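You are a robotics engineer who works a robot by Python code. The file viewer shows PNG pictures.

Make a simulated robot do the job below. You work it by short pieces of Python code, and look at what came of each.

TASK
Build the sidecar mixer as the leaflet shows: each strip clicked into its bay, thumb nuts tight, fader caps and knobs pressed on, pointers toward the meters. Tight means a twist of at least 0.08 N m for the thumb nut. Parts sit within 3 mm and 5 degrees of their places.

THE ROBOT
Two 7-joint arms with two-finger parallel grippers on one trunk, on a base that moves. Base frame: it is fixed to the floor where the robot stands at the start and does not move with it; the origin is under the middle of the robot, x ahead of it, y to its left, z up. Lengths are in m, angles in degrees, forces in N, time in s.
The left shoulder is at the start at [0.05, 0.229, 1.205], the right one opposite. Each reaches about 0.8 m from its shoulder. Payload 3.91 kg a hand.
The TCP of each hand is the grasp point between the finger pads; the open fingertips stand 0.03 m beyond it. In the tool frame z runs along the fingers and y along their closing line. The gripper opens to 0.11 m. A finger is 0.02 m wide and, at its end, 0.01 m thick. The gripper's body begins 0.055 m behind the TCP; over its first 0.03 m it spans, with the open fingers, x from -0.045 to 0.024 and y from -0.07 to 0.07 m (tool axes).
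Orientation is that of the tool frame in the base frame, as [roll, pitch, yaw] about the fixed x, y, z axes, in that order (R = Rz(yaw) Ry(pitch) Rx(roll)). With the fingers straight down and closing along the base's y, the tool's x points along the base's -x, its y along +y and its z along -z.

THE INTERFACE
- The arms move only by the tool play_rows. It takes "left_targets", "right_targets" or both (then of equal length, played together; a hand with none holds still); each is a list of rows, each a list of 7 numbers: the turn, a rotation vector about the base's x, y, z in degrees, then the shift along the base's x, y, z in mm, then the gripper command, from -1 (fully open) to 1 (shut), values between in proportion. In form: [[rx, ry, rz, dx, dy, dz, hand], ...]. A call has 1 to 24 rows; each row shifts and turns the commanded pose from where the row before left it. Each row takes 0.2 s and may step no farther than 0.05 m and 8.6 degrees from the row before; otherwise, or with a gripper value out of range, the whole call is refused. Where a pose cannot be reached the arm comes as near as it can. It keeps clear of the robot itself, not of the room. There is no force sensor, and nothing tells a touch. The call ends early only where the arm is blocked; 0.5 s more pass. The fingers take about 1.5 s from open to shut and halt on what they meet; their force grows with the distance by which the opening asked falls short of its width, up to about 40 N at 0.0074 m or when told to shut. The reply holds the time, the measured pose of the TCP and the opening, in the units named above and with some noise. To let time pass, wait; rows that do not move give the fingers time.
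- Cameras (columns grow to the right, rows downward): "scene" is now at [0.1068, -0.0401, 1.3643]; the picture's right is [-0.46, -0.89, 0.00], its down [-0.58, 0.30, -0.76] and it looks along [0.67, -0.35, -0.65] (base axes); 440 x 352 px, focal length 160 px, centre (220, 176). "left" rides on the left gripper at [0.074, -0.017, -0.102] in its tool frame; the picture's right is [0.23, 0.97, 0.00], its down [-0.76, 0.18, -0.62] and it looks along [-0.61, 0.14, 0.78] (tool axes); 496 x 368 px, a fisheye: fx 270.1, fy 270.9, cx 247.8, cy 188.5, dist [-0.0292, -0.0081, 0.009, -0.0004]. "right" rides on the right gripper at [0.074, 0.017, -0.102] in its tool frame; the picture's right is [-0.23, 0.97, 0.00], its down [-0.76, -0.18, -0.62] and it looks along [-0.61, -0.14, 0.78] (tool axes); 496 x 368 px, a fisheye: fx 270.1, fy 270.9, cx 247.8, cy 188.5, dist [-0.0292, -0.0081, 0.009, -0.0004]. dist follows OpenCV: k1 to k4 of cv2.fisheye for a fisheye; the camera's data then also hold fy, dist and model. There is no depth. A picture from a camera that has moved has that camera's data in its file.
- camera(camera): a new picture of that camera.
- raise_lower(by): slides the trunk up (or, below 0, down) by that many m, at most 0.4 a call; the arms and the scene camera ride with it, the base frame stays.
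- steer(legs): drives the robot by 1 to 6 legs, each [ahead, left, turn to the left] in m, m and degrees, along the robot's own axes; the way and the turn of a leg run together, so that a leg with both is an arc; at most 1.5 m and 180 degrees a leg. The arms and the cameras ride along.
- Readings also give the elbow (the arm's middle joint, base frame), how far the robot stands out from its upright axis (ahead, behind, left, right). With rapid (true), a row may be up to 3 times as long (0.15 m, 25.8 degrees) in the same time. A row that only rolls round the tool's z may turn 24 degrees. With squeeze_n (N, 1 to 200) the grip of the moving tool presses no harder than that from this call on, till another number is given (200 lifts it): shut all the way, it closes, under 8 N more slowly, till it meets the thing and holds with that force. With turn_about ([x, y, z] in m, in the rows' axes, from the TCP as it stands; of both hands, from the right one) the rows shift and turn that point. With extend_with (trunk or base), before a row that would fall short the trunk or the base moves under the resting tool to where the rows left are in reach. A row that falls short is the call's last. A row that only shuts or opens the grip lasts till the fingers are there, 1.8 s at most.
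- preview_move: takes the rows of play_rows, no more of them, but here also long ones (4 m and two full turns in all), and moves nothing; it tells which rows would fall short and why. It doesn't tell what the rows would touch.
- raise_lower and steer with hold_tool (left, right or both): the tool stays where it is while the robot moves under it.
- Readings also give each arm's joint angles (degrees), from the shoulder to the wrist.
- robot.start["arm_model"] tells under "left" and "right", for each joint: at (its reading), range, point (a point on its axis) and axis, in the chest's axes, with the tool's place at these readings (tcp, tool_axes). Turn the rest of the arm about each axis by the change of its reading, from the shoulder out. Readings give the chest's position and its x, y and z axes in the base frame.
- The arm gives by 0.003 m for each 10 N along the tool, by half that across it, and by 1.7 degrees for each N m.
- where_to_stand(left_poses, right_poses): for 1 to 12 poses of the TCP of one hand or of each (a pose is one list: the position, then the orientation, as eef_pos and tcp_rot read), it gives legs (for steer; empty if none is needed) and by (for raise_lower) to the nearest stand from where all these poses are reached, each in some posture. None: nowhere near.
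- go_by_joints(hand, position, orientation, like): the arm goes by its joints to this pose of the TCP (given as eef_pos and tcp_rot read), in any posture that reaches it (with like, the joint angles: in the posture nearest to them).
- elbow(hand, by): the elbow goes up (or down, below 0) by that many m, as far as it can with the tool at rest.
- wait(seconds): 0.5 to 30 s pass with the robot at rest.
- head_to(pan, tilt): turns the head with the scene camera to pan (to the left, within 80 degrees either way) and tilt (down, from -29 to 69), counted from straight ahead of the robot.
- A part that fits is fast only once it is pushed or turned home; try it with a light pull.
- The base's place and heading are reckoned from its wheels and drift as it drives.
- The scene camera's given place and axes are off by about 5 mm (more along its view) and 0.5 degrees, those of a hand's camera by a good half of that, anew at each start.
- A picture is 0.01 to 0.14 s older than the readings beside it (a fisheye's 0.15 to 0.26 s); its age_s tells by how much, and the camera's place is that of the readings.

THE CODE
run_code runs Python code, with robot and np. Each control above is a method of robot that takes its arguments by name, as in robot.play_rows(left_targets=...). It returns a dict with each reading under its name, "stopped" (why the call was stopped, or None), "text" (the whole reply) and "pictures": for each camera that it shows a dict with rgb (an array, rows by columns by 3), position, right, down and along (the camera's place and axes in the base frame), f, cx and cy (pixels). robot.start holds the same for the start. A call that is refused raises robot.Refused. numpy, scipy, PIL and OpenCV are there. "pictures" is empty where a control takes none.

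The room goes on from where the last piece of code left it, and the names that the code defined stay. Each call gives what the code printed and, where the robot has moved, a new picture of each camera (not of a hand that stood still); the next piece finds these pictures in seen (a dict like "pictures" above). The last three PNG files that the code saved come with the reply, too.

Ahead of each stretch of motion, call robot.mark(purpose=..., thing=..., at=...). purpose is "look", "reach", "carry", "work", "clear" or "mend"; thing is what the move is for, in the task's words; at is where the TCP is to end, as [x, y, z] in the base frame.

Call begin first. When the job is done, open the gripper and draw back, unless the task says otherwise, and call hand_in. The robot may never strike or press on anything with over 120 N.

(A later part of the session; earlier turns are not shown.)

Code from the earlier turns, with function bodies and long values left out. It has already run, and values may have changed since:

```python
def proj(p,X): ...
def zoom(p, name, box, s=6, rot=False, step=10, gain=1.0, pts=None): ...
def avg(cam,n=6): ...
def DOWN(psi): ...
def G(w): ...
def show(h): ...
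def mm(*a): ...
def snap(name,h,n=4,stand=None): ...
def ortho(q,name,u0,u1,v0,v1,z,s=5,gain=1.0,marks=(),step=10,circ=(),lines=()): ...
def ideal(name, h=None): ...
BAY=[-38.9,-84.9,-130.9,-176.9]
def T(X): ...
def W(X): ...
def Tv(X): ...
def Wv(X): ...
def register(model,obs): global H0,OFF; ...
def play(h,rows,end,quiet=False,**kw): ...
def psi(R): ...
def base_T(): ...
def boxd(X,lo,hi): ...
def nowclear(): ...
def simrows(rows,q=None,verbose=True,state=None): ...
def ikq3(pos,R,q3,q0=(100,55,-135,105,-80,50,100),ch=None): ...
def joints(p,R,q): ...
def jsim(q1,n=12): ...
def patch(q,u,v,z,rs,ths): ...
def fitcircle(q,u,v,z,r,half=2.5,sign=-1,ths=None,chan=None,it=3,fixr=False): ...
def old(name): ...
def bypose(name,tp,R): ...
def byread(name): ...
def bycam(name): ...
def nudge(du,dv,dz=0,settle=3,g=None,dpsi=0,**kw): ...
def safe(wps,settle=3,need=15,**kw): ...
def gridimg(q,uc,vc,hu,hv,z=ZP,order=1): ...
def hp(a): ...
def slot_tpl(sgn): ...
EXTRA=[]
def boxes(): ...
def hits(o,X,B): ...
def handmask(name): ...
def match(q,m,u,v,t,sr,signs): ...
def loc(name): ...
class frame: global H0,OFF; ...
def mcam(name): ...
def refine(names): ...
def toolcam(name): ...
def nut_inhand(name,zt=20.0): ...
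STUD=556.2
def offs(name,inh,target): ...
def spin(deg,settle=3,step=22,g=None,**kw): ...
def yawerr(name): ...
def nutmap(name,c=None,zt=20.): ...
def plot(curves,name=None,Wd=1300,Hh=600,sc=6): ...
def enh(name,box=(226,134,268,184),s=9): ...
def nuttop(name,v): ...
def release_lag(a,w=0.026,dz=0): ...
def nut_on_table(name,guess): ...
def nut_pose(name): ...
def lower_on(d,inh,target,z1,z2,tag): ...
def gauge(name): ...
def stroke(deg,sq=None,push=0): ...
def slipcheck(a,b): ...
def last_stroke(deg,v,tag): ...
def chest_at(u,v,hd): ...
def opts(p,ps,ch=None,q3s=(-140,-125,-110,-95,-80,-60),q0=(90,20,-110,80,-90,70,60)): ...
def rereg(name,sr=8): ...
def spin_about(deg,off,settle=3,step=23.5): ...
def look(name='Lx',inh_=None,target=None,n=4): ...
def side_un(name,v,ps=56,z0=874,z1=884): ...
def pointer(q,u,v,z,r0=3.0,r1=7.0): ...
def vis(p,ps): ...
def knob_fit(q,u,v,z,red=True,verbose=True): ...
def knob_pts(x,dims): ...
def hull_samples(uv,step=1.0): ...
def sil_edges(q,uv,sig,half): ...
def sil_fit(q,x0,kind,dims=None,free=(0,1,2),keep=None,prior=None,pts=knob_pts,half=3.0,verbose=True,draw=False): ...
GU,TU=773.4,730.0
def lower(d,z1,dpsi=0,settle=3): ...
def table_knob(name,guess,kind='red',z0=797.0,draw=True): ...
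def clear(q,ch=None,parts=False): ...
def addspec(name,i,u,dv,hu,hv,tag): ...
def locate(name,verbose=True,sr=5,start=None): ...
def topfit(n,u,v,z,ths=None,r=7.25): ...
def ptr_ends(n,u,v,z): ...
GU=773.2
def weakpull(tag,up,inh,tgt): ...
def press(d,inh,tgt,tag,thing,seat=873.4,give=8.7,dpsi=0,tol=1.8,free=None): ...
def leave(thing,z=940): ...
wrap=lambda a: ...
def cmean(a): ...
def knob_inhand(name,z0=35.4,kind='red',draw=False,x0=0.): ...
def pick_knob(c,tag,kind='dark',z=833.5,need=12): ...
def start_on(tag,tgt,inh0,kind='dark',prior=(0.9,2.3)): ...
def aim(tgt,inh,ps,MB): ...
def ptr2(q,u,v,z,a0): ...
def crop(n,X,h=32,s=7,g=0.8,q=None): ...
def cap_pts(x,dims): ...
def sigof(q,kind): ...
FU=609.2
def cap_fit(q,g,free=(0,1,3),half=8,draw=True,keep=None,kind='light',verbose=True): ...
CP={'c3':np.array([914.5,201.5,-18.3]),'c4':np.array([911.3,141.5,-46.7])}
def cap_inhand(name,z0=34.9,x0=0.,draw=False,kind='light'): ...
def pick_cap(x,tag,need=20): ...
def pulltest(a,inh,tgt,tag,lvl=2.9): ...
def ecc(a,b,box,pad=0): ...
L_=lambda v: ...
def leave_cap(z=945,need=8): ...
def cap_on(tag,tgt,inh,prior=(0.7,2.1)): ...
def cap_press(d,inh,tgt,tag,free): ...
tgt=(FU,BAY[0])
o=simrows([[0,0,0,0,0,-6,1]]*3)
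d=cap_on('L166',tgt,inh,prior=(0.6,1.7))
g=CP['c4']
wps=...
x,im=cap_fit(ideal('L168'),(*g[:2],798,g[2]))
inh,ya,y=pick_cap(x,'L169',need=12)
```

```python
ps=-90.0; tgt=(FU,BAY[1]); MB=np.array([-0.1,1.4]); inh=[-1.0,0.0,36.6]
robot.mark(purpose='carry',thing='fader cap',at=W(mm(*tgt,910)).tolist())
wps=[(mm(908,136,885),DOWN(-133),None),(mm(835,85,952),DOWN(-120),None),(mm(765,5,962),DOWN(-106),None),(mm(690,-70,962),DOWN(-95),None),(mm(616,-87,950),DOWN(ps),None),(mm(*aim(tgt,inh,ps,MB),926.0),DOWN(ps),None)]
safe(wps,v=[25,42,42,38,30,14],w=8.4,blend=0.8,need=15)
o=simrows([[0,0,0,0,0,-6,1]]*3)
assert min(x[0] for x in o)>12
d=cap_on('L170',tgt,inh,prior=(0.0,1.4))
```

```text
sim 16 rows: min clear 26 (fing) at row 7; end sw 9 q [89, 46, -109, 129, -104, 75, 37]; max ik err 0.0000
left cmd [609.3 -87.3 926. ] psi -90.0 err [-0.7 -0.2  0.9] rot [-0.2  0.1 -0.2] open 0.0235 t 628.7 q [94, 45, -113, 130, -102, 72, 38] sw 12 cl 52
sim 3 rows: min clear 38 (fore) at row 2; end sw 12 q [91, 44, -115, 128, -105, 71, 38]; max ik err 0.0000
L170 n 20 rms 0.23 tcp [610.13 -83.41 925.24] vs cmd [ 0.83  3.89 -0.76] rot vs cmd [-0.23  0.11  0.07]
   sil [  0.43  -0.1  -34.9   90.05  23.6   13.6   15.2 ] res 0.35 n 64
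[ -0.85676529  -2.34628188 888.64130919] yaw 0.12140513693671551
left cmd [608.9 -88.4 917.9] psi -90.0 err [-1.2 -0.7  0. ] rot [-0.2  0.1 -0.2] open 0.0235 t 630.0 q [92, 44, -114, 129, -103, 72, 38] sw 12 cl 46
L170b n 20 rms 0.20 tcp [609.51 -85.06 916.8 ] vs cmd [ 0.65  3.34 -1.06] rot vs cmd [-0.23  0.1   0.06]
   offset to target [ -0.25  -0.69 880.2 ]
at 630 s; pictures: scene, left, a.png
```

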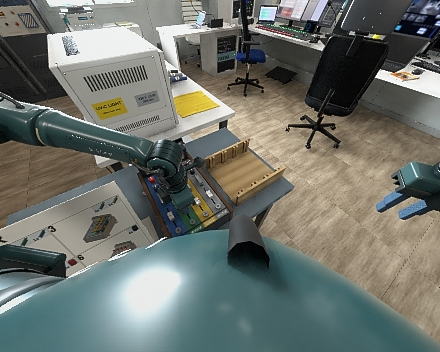

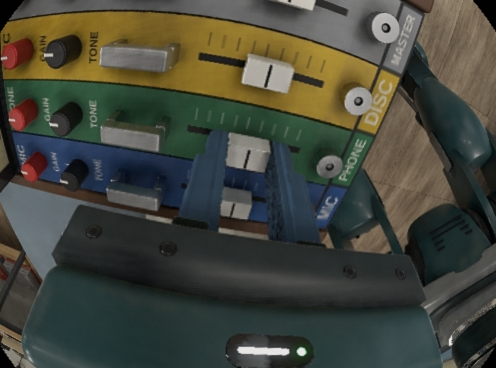

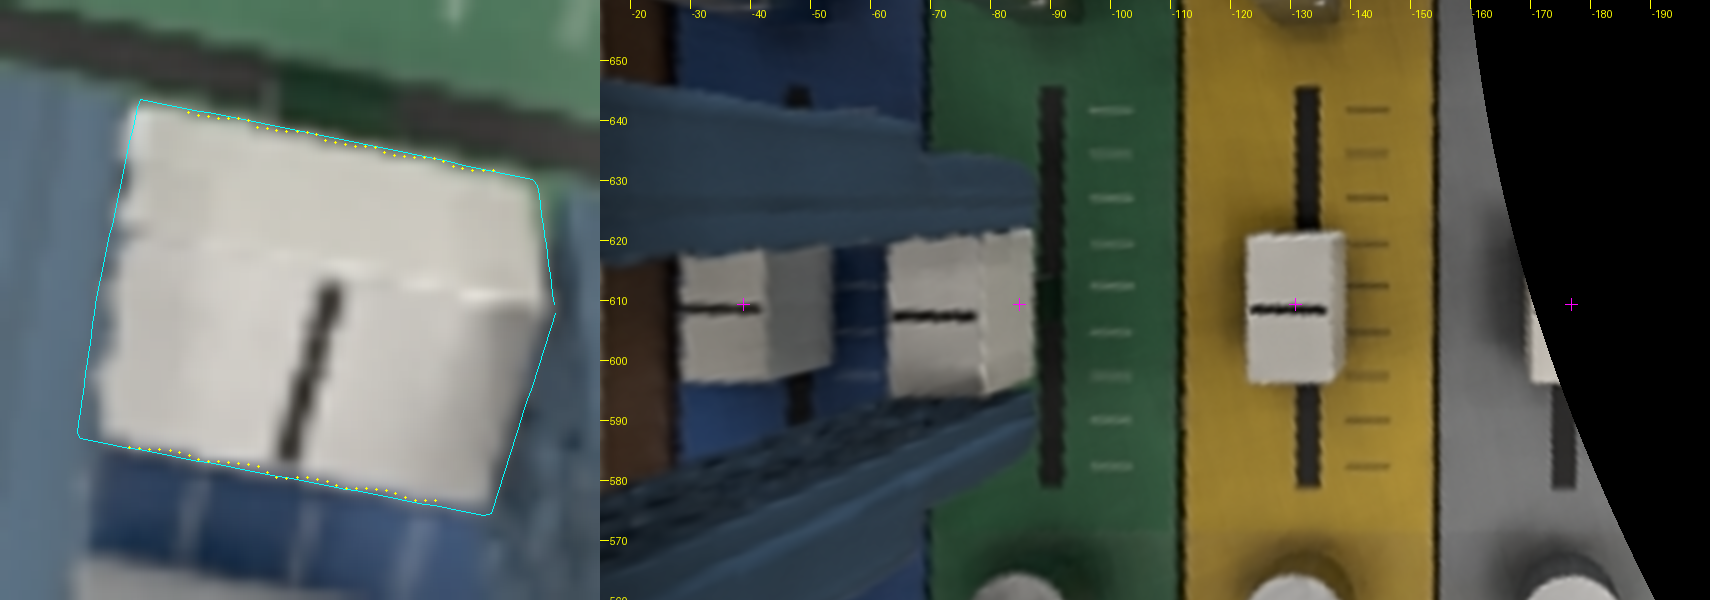

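```python
d2=d.copy(); d2[:2]*=1.7
print(cap_press(d2,inh,tgt,'L171',free=-0.9))
```

```text
left cmd [608.6 -89.2 902.4] psi -90.0 err [-1.6  0.9  9.8] rot [-0.2 -0.1 -0.1] open 0.0235 t 631.5 q [91, 44, -114, 128, -104, 71, 39] sw 12 cl 41
L171p n 17 rms 0.21 tcp [608.97 -85.82 909.34] vs cmd [0.41 3.4  6.98] rot vs cmd [-0.17 -0.1   0.04]
   offset to target [  0.17   0.03 872.74]
left cmd [608.6 -89.2 911.5] psi -90.0 err [-1.2 -1.   0.9] rot [-0.1  0.  -0.2] open 0.0235 t 632.8 q [91, 44, -114, 128, -104, 72, 38] sw 12 cl 41
L171q n 17 rms 0.19 tcp [609.18 -85.51 910.1 ] vs cmd [ 0.61  3.71 -1.44] rot vs cmd [-0.05  0.02  0.08]
   offset to target [  0.04  -0.36 873.5 ]
left cmd [608.6 -89.2 912.1] psi -90.0 err [-1.2 -1.   0.3] rot [-0.1  0.  -0.2] open 0.0235 t 633.7 q [91, 44, -114, 128, -104, 72, 38] sw 12 cl 41
L171r n 17 rms 0.18 tcp [609.17 -85.51 910.1 ] vs cmd [ 0.61  3.71 -2.03] rot vs cmd [-0.05  0.01  0.07]
   offset to target [  0.04  -0.36 873.5 ]
   rose by 0.76, then 0.01
True
at 634 s; pictures: scene, left
```

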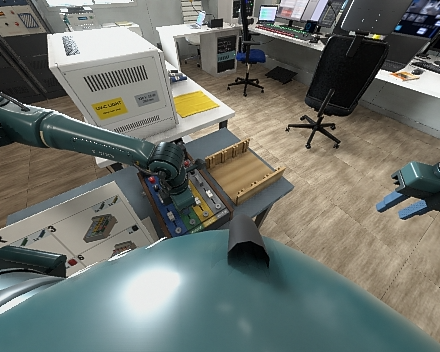

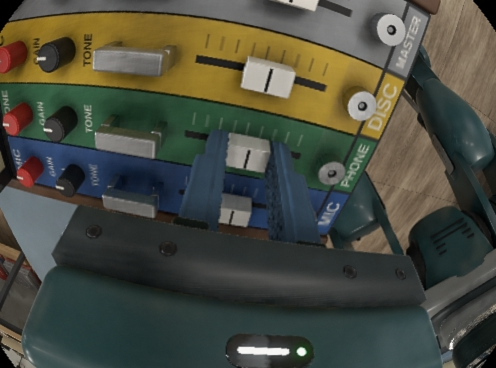

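```python
EXTRA.append(((FU-12,BAY[1]-7,872),(FU+12,BAY[1]+7,889)))
leave_cap()
robot.mark(purpose='clear',thing='sidecar mixer',at=W(mm(680,-165,1060)).tolist())
safe([(mm(630,-115,1000),None,G(0.07)),(mm(680,-165,1060),None,-1.0)],v=30,blend=0.8,settle=5,need=25)
look('L172',n=12)
q=loc('L172')
ortho(q,'a.png',505,860,-225,15,888,s=4,step=20,gain=1.25,marks=[(u,v) for u in(GU,TU,FU,STUD) for v in BAY])
SC=avg('scene',8); zoom(SC,'b.png',(120,135,250,250),s=9,step=20)
```

```text
sim 3 rows: min clear 49 (fore) at row 0; end sw 11 q [95, 45, -111, 130, -98, 74, 37]; max ik err 0.0000
sim 7 rows: min clear 74 (body) at row 0; end sw 10 q [106, 39, -101, 108, -79, 86, 19]; max ik err 0.0000
left cmd [ 680. -165. 1060.] psi -90.0 err [-2.4 -0.1  2.8] rot [-0.3  0.1  0. ] open 0.1095 t 638.3 q [106, 39, -100, 108, -78, 86, 20] sw 10 cl 124
L172 n 43 rms 0.22 tcp [ 678.74 -161.49 1061.12] vs cmd [-1.26  3.51  1.12] rot vs cmd [-0.08  0.23  0.09]
at 638 s; pictures: scene, left, a.png, b.png
```

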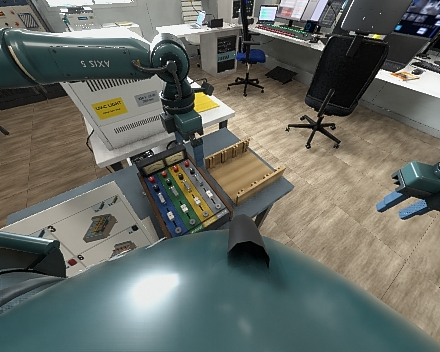

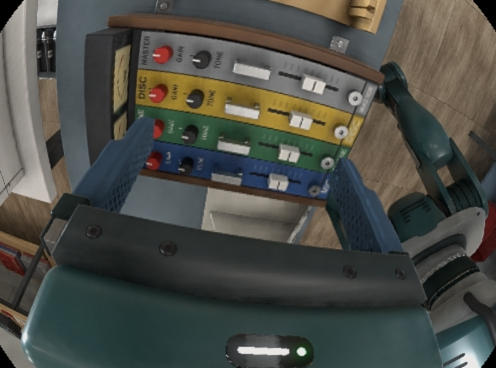

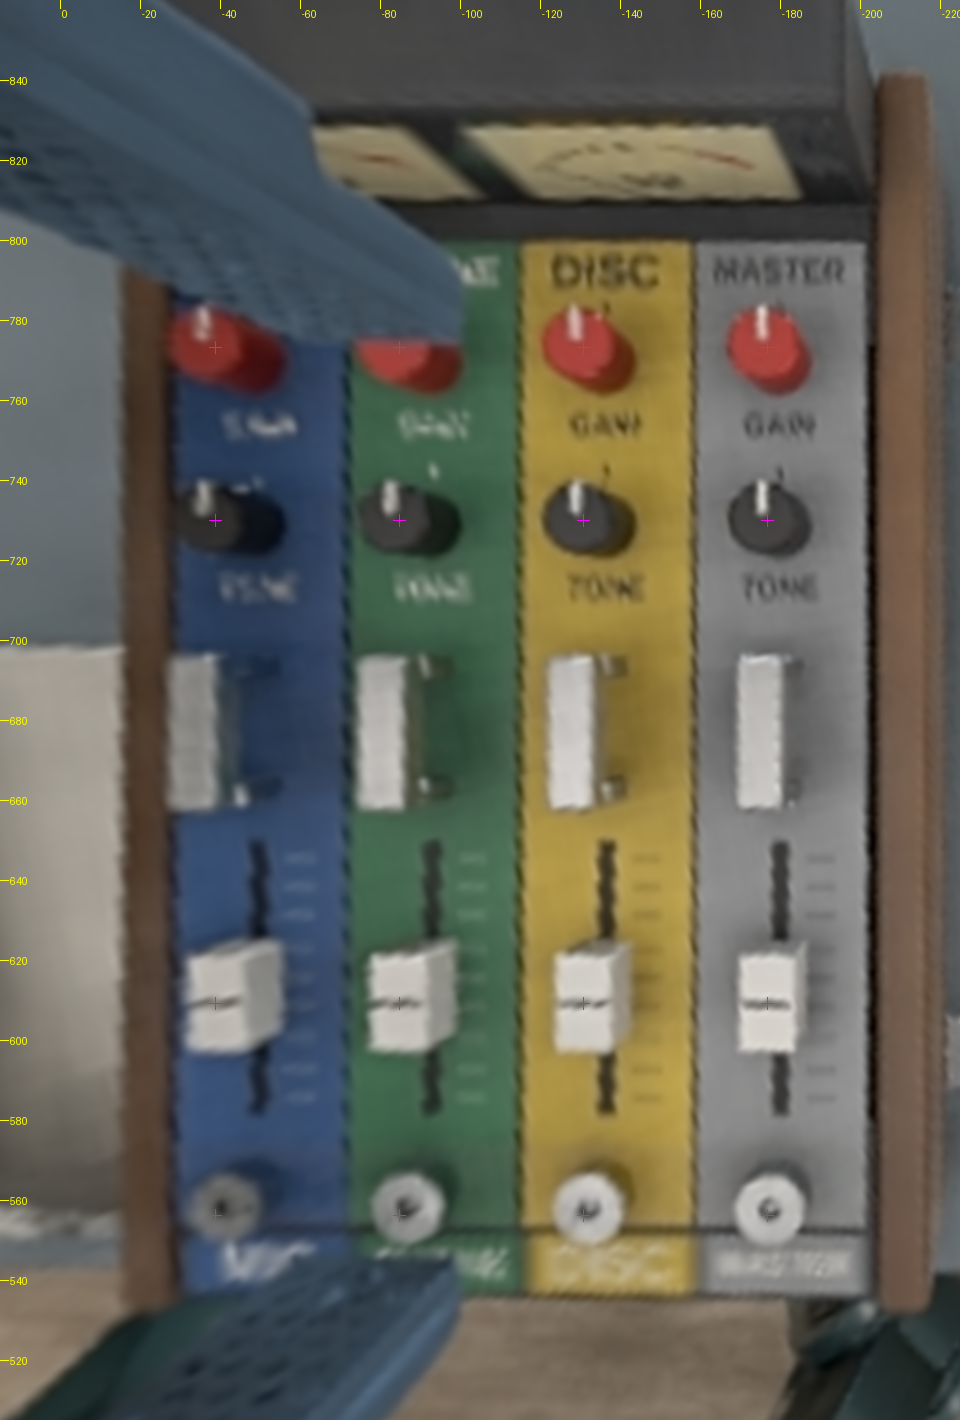

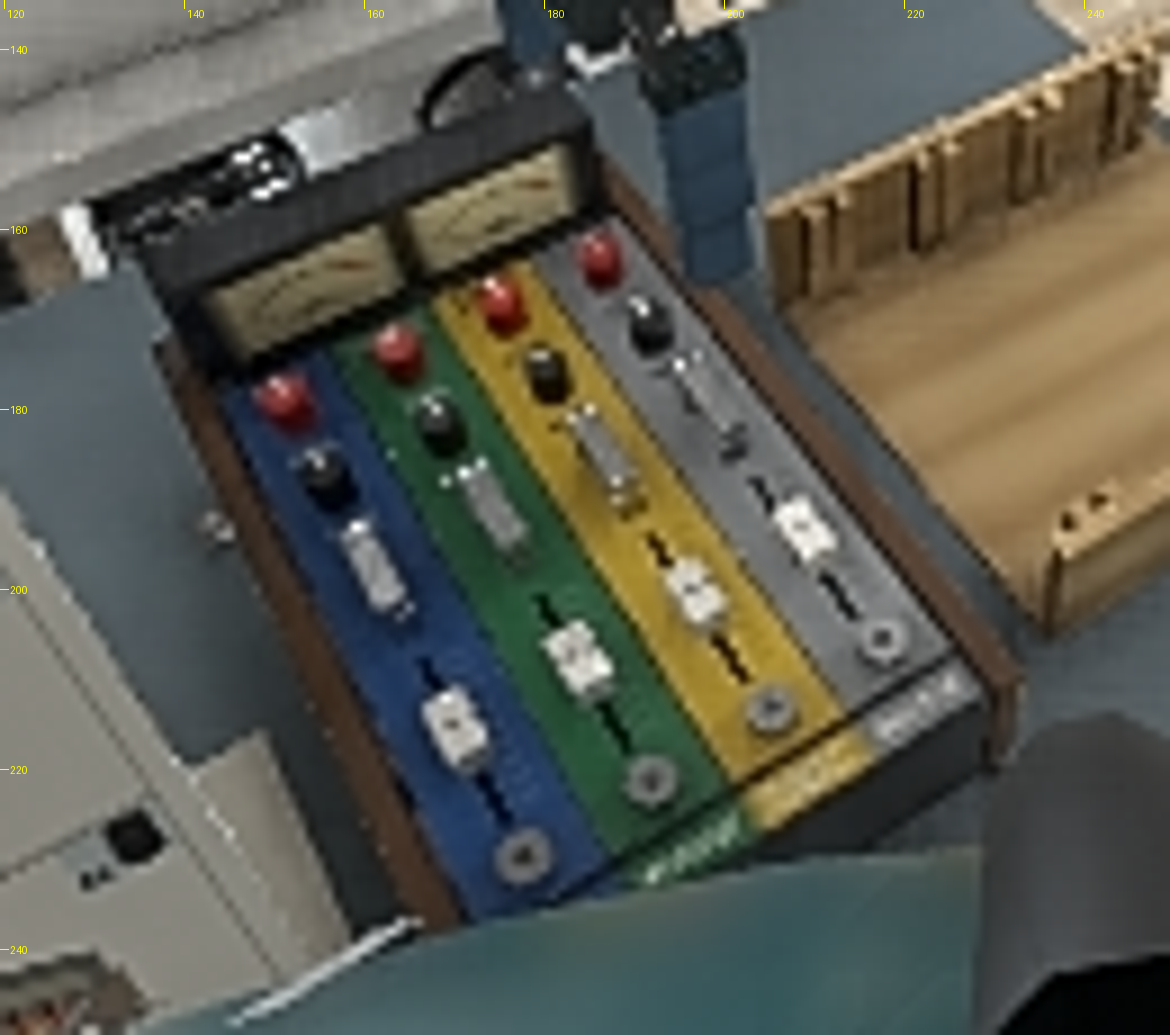

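```python
def visible(n,X):
    q=loc(n); m=handmask(n); P=np.array([[X[0]+a,X[1]+b,X[2]] for a in(-2,9) for b in(-4,4)]); uv=proj(q,W(P/1e3)).round().astype(int)
    return (uv>23).all() and (uv[:,0]<470).all() and (uv[:,1]<340).all() and not m[uv[:,1],uv[:,0]].any()
names=['L137','L137b','L138r','L141','L141b','L142r','L145','L145b','L146r','L149','L158','L162','L162b','L163r','L166','L166b','L167r','L170','L170b','L171r','L172']
first={('t',3):0,('t',2):3,('t',1):6,('t',0):9}
for nm,u in (('g',GU),('t',TU)):
    for i,v in enumerate(BAY):
        out=[]
        for n in names[first.get((nm,i),0):]:
            if not visible(n,(u,v,892)): continue
            try:
                p_,C=ptr_ends(n,u,v,892.2); a=ptr2(loc(n),u,p_[1],892.2,0); out.append(a[0])
            except Exception as e: pass
        print(nm,i+1,'n',len(out),'median %.1f'%np.median(out),'spread %.1f'%np.std(out))
q=loc('L172')
for v in BAY: cap_fit(q,(FU,v,873.1,0),free=(0,1,3),half=2.5,draw=False,kind='blue')
show('left'); show('right')
```

```text
g 1 n 10 median 0.9 spread 2.5
g 2 n 8 median 0.6 spread 2.4
g 3 n 4 median 2.2 spread 0.8
g 4 n 4 median 0.9 spread 0.8
t 1 n 7 median 1.0 spread 4.0
t 2 n 13 median -0.3 spread 1.2
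t 3 n 12 median 0.2 spread 1.6
t 4 n 12 median 1.0 spread 0.7
   sil [609.03 -38.93 873.1    0.58  23.6   13.6   15.2 ] res 0.17 n 66
   sil [609.11 -84.67 873.1   -0.01  23.6   13.6   15.2 ] res 0.15 n 70
   sil [ 609.02 -130.86  873.1    -0.5    23.6    13.6    15.2 ] res 0.12 n 73
   sil [ 609.14 -176.88  873.1    -1.29   23.6    13.6    15.2 ] res 0.12 n 75
left T [ 677.6 -165.1 1062.8] rot [179.9  -0.3 -90. ] open 0.1095 q [105.7, 39.3, -100.2, 108.4, -78.5, 85.9, 19.7] elb [ 761.  126. 1271.] t 638.3 stop None
right T [ 267.2 -473.1 1031.7] rot [-179.9    0.   -57.5] open 0.0344 q [60.2, 87.1, -55.9, 126.6, -88.6, 94.2, 54.4] elb [ -33. -435. 1199.] t 638.3 stop None
at 638 s; pictures: none, as the robot has not moved
```

Request:
hand_in()

```text
Handed in.
```

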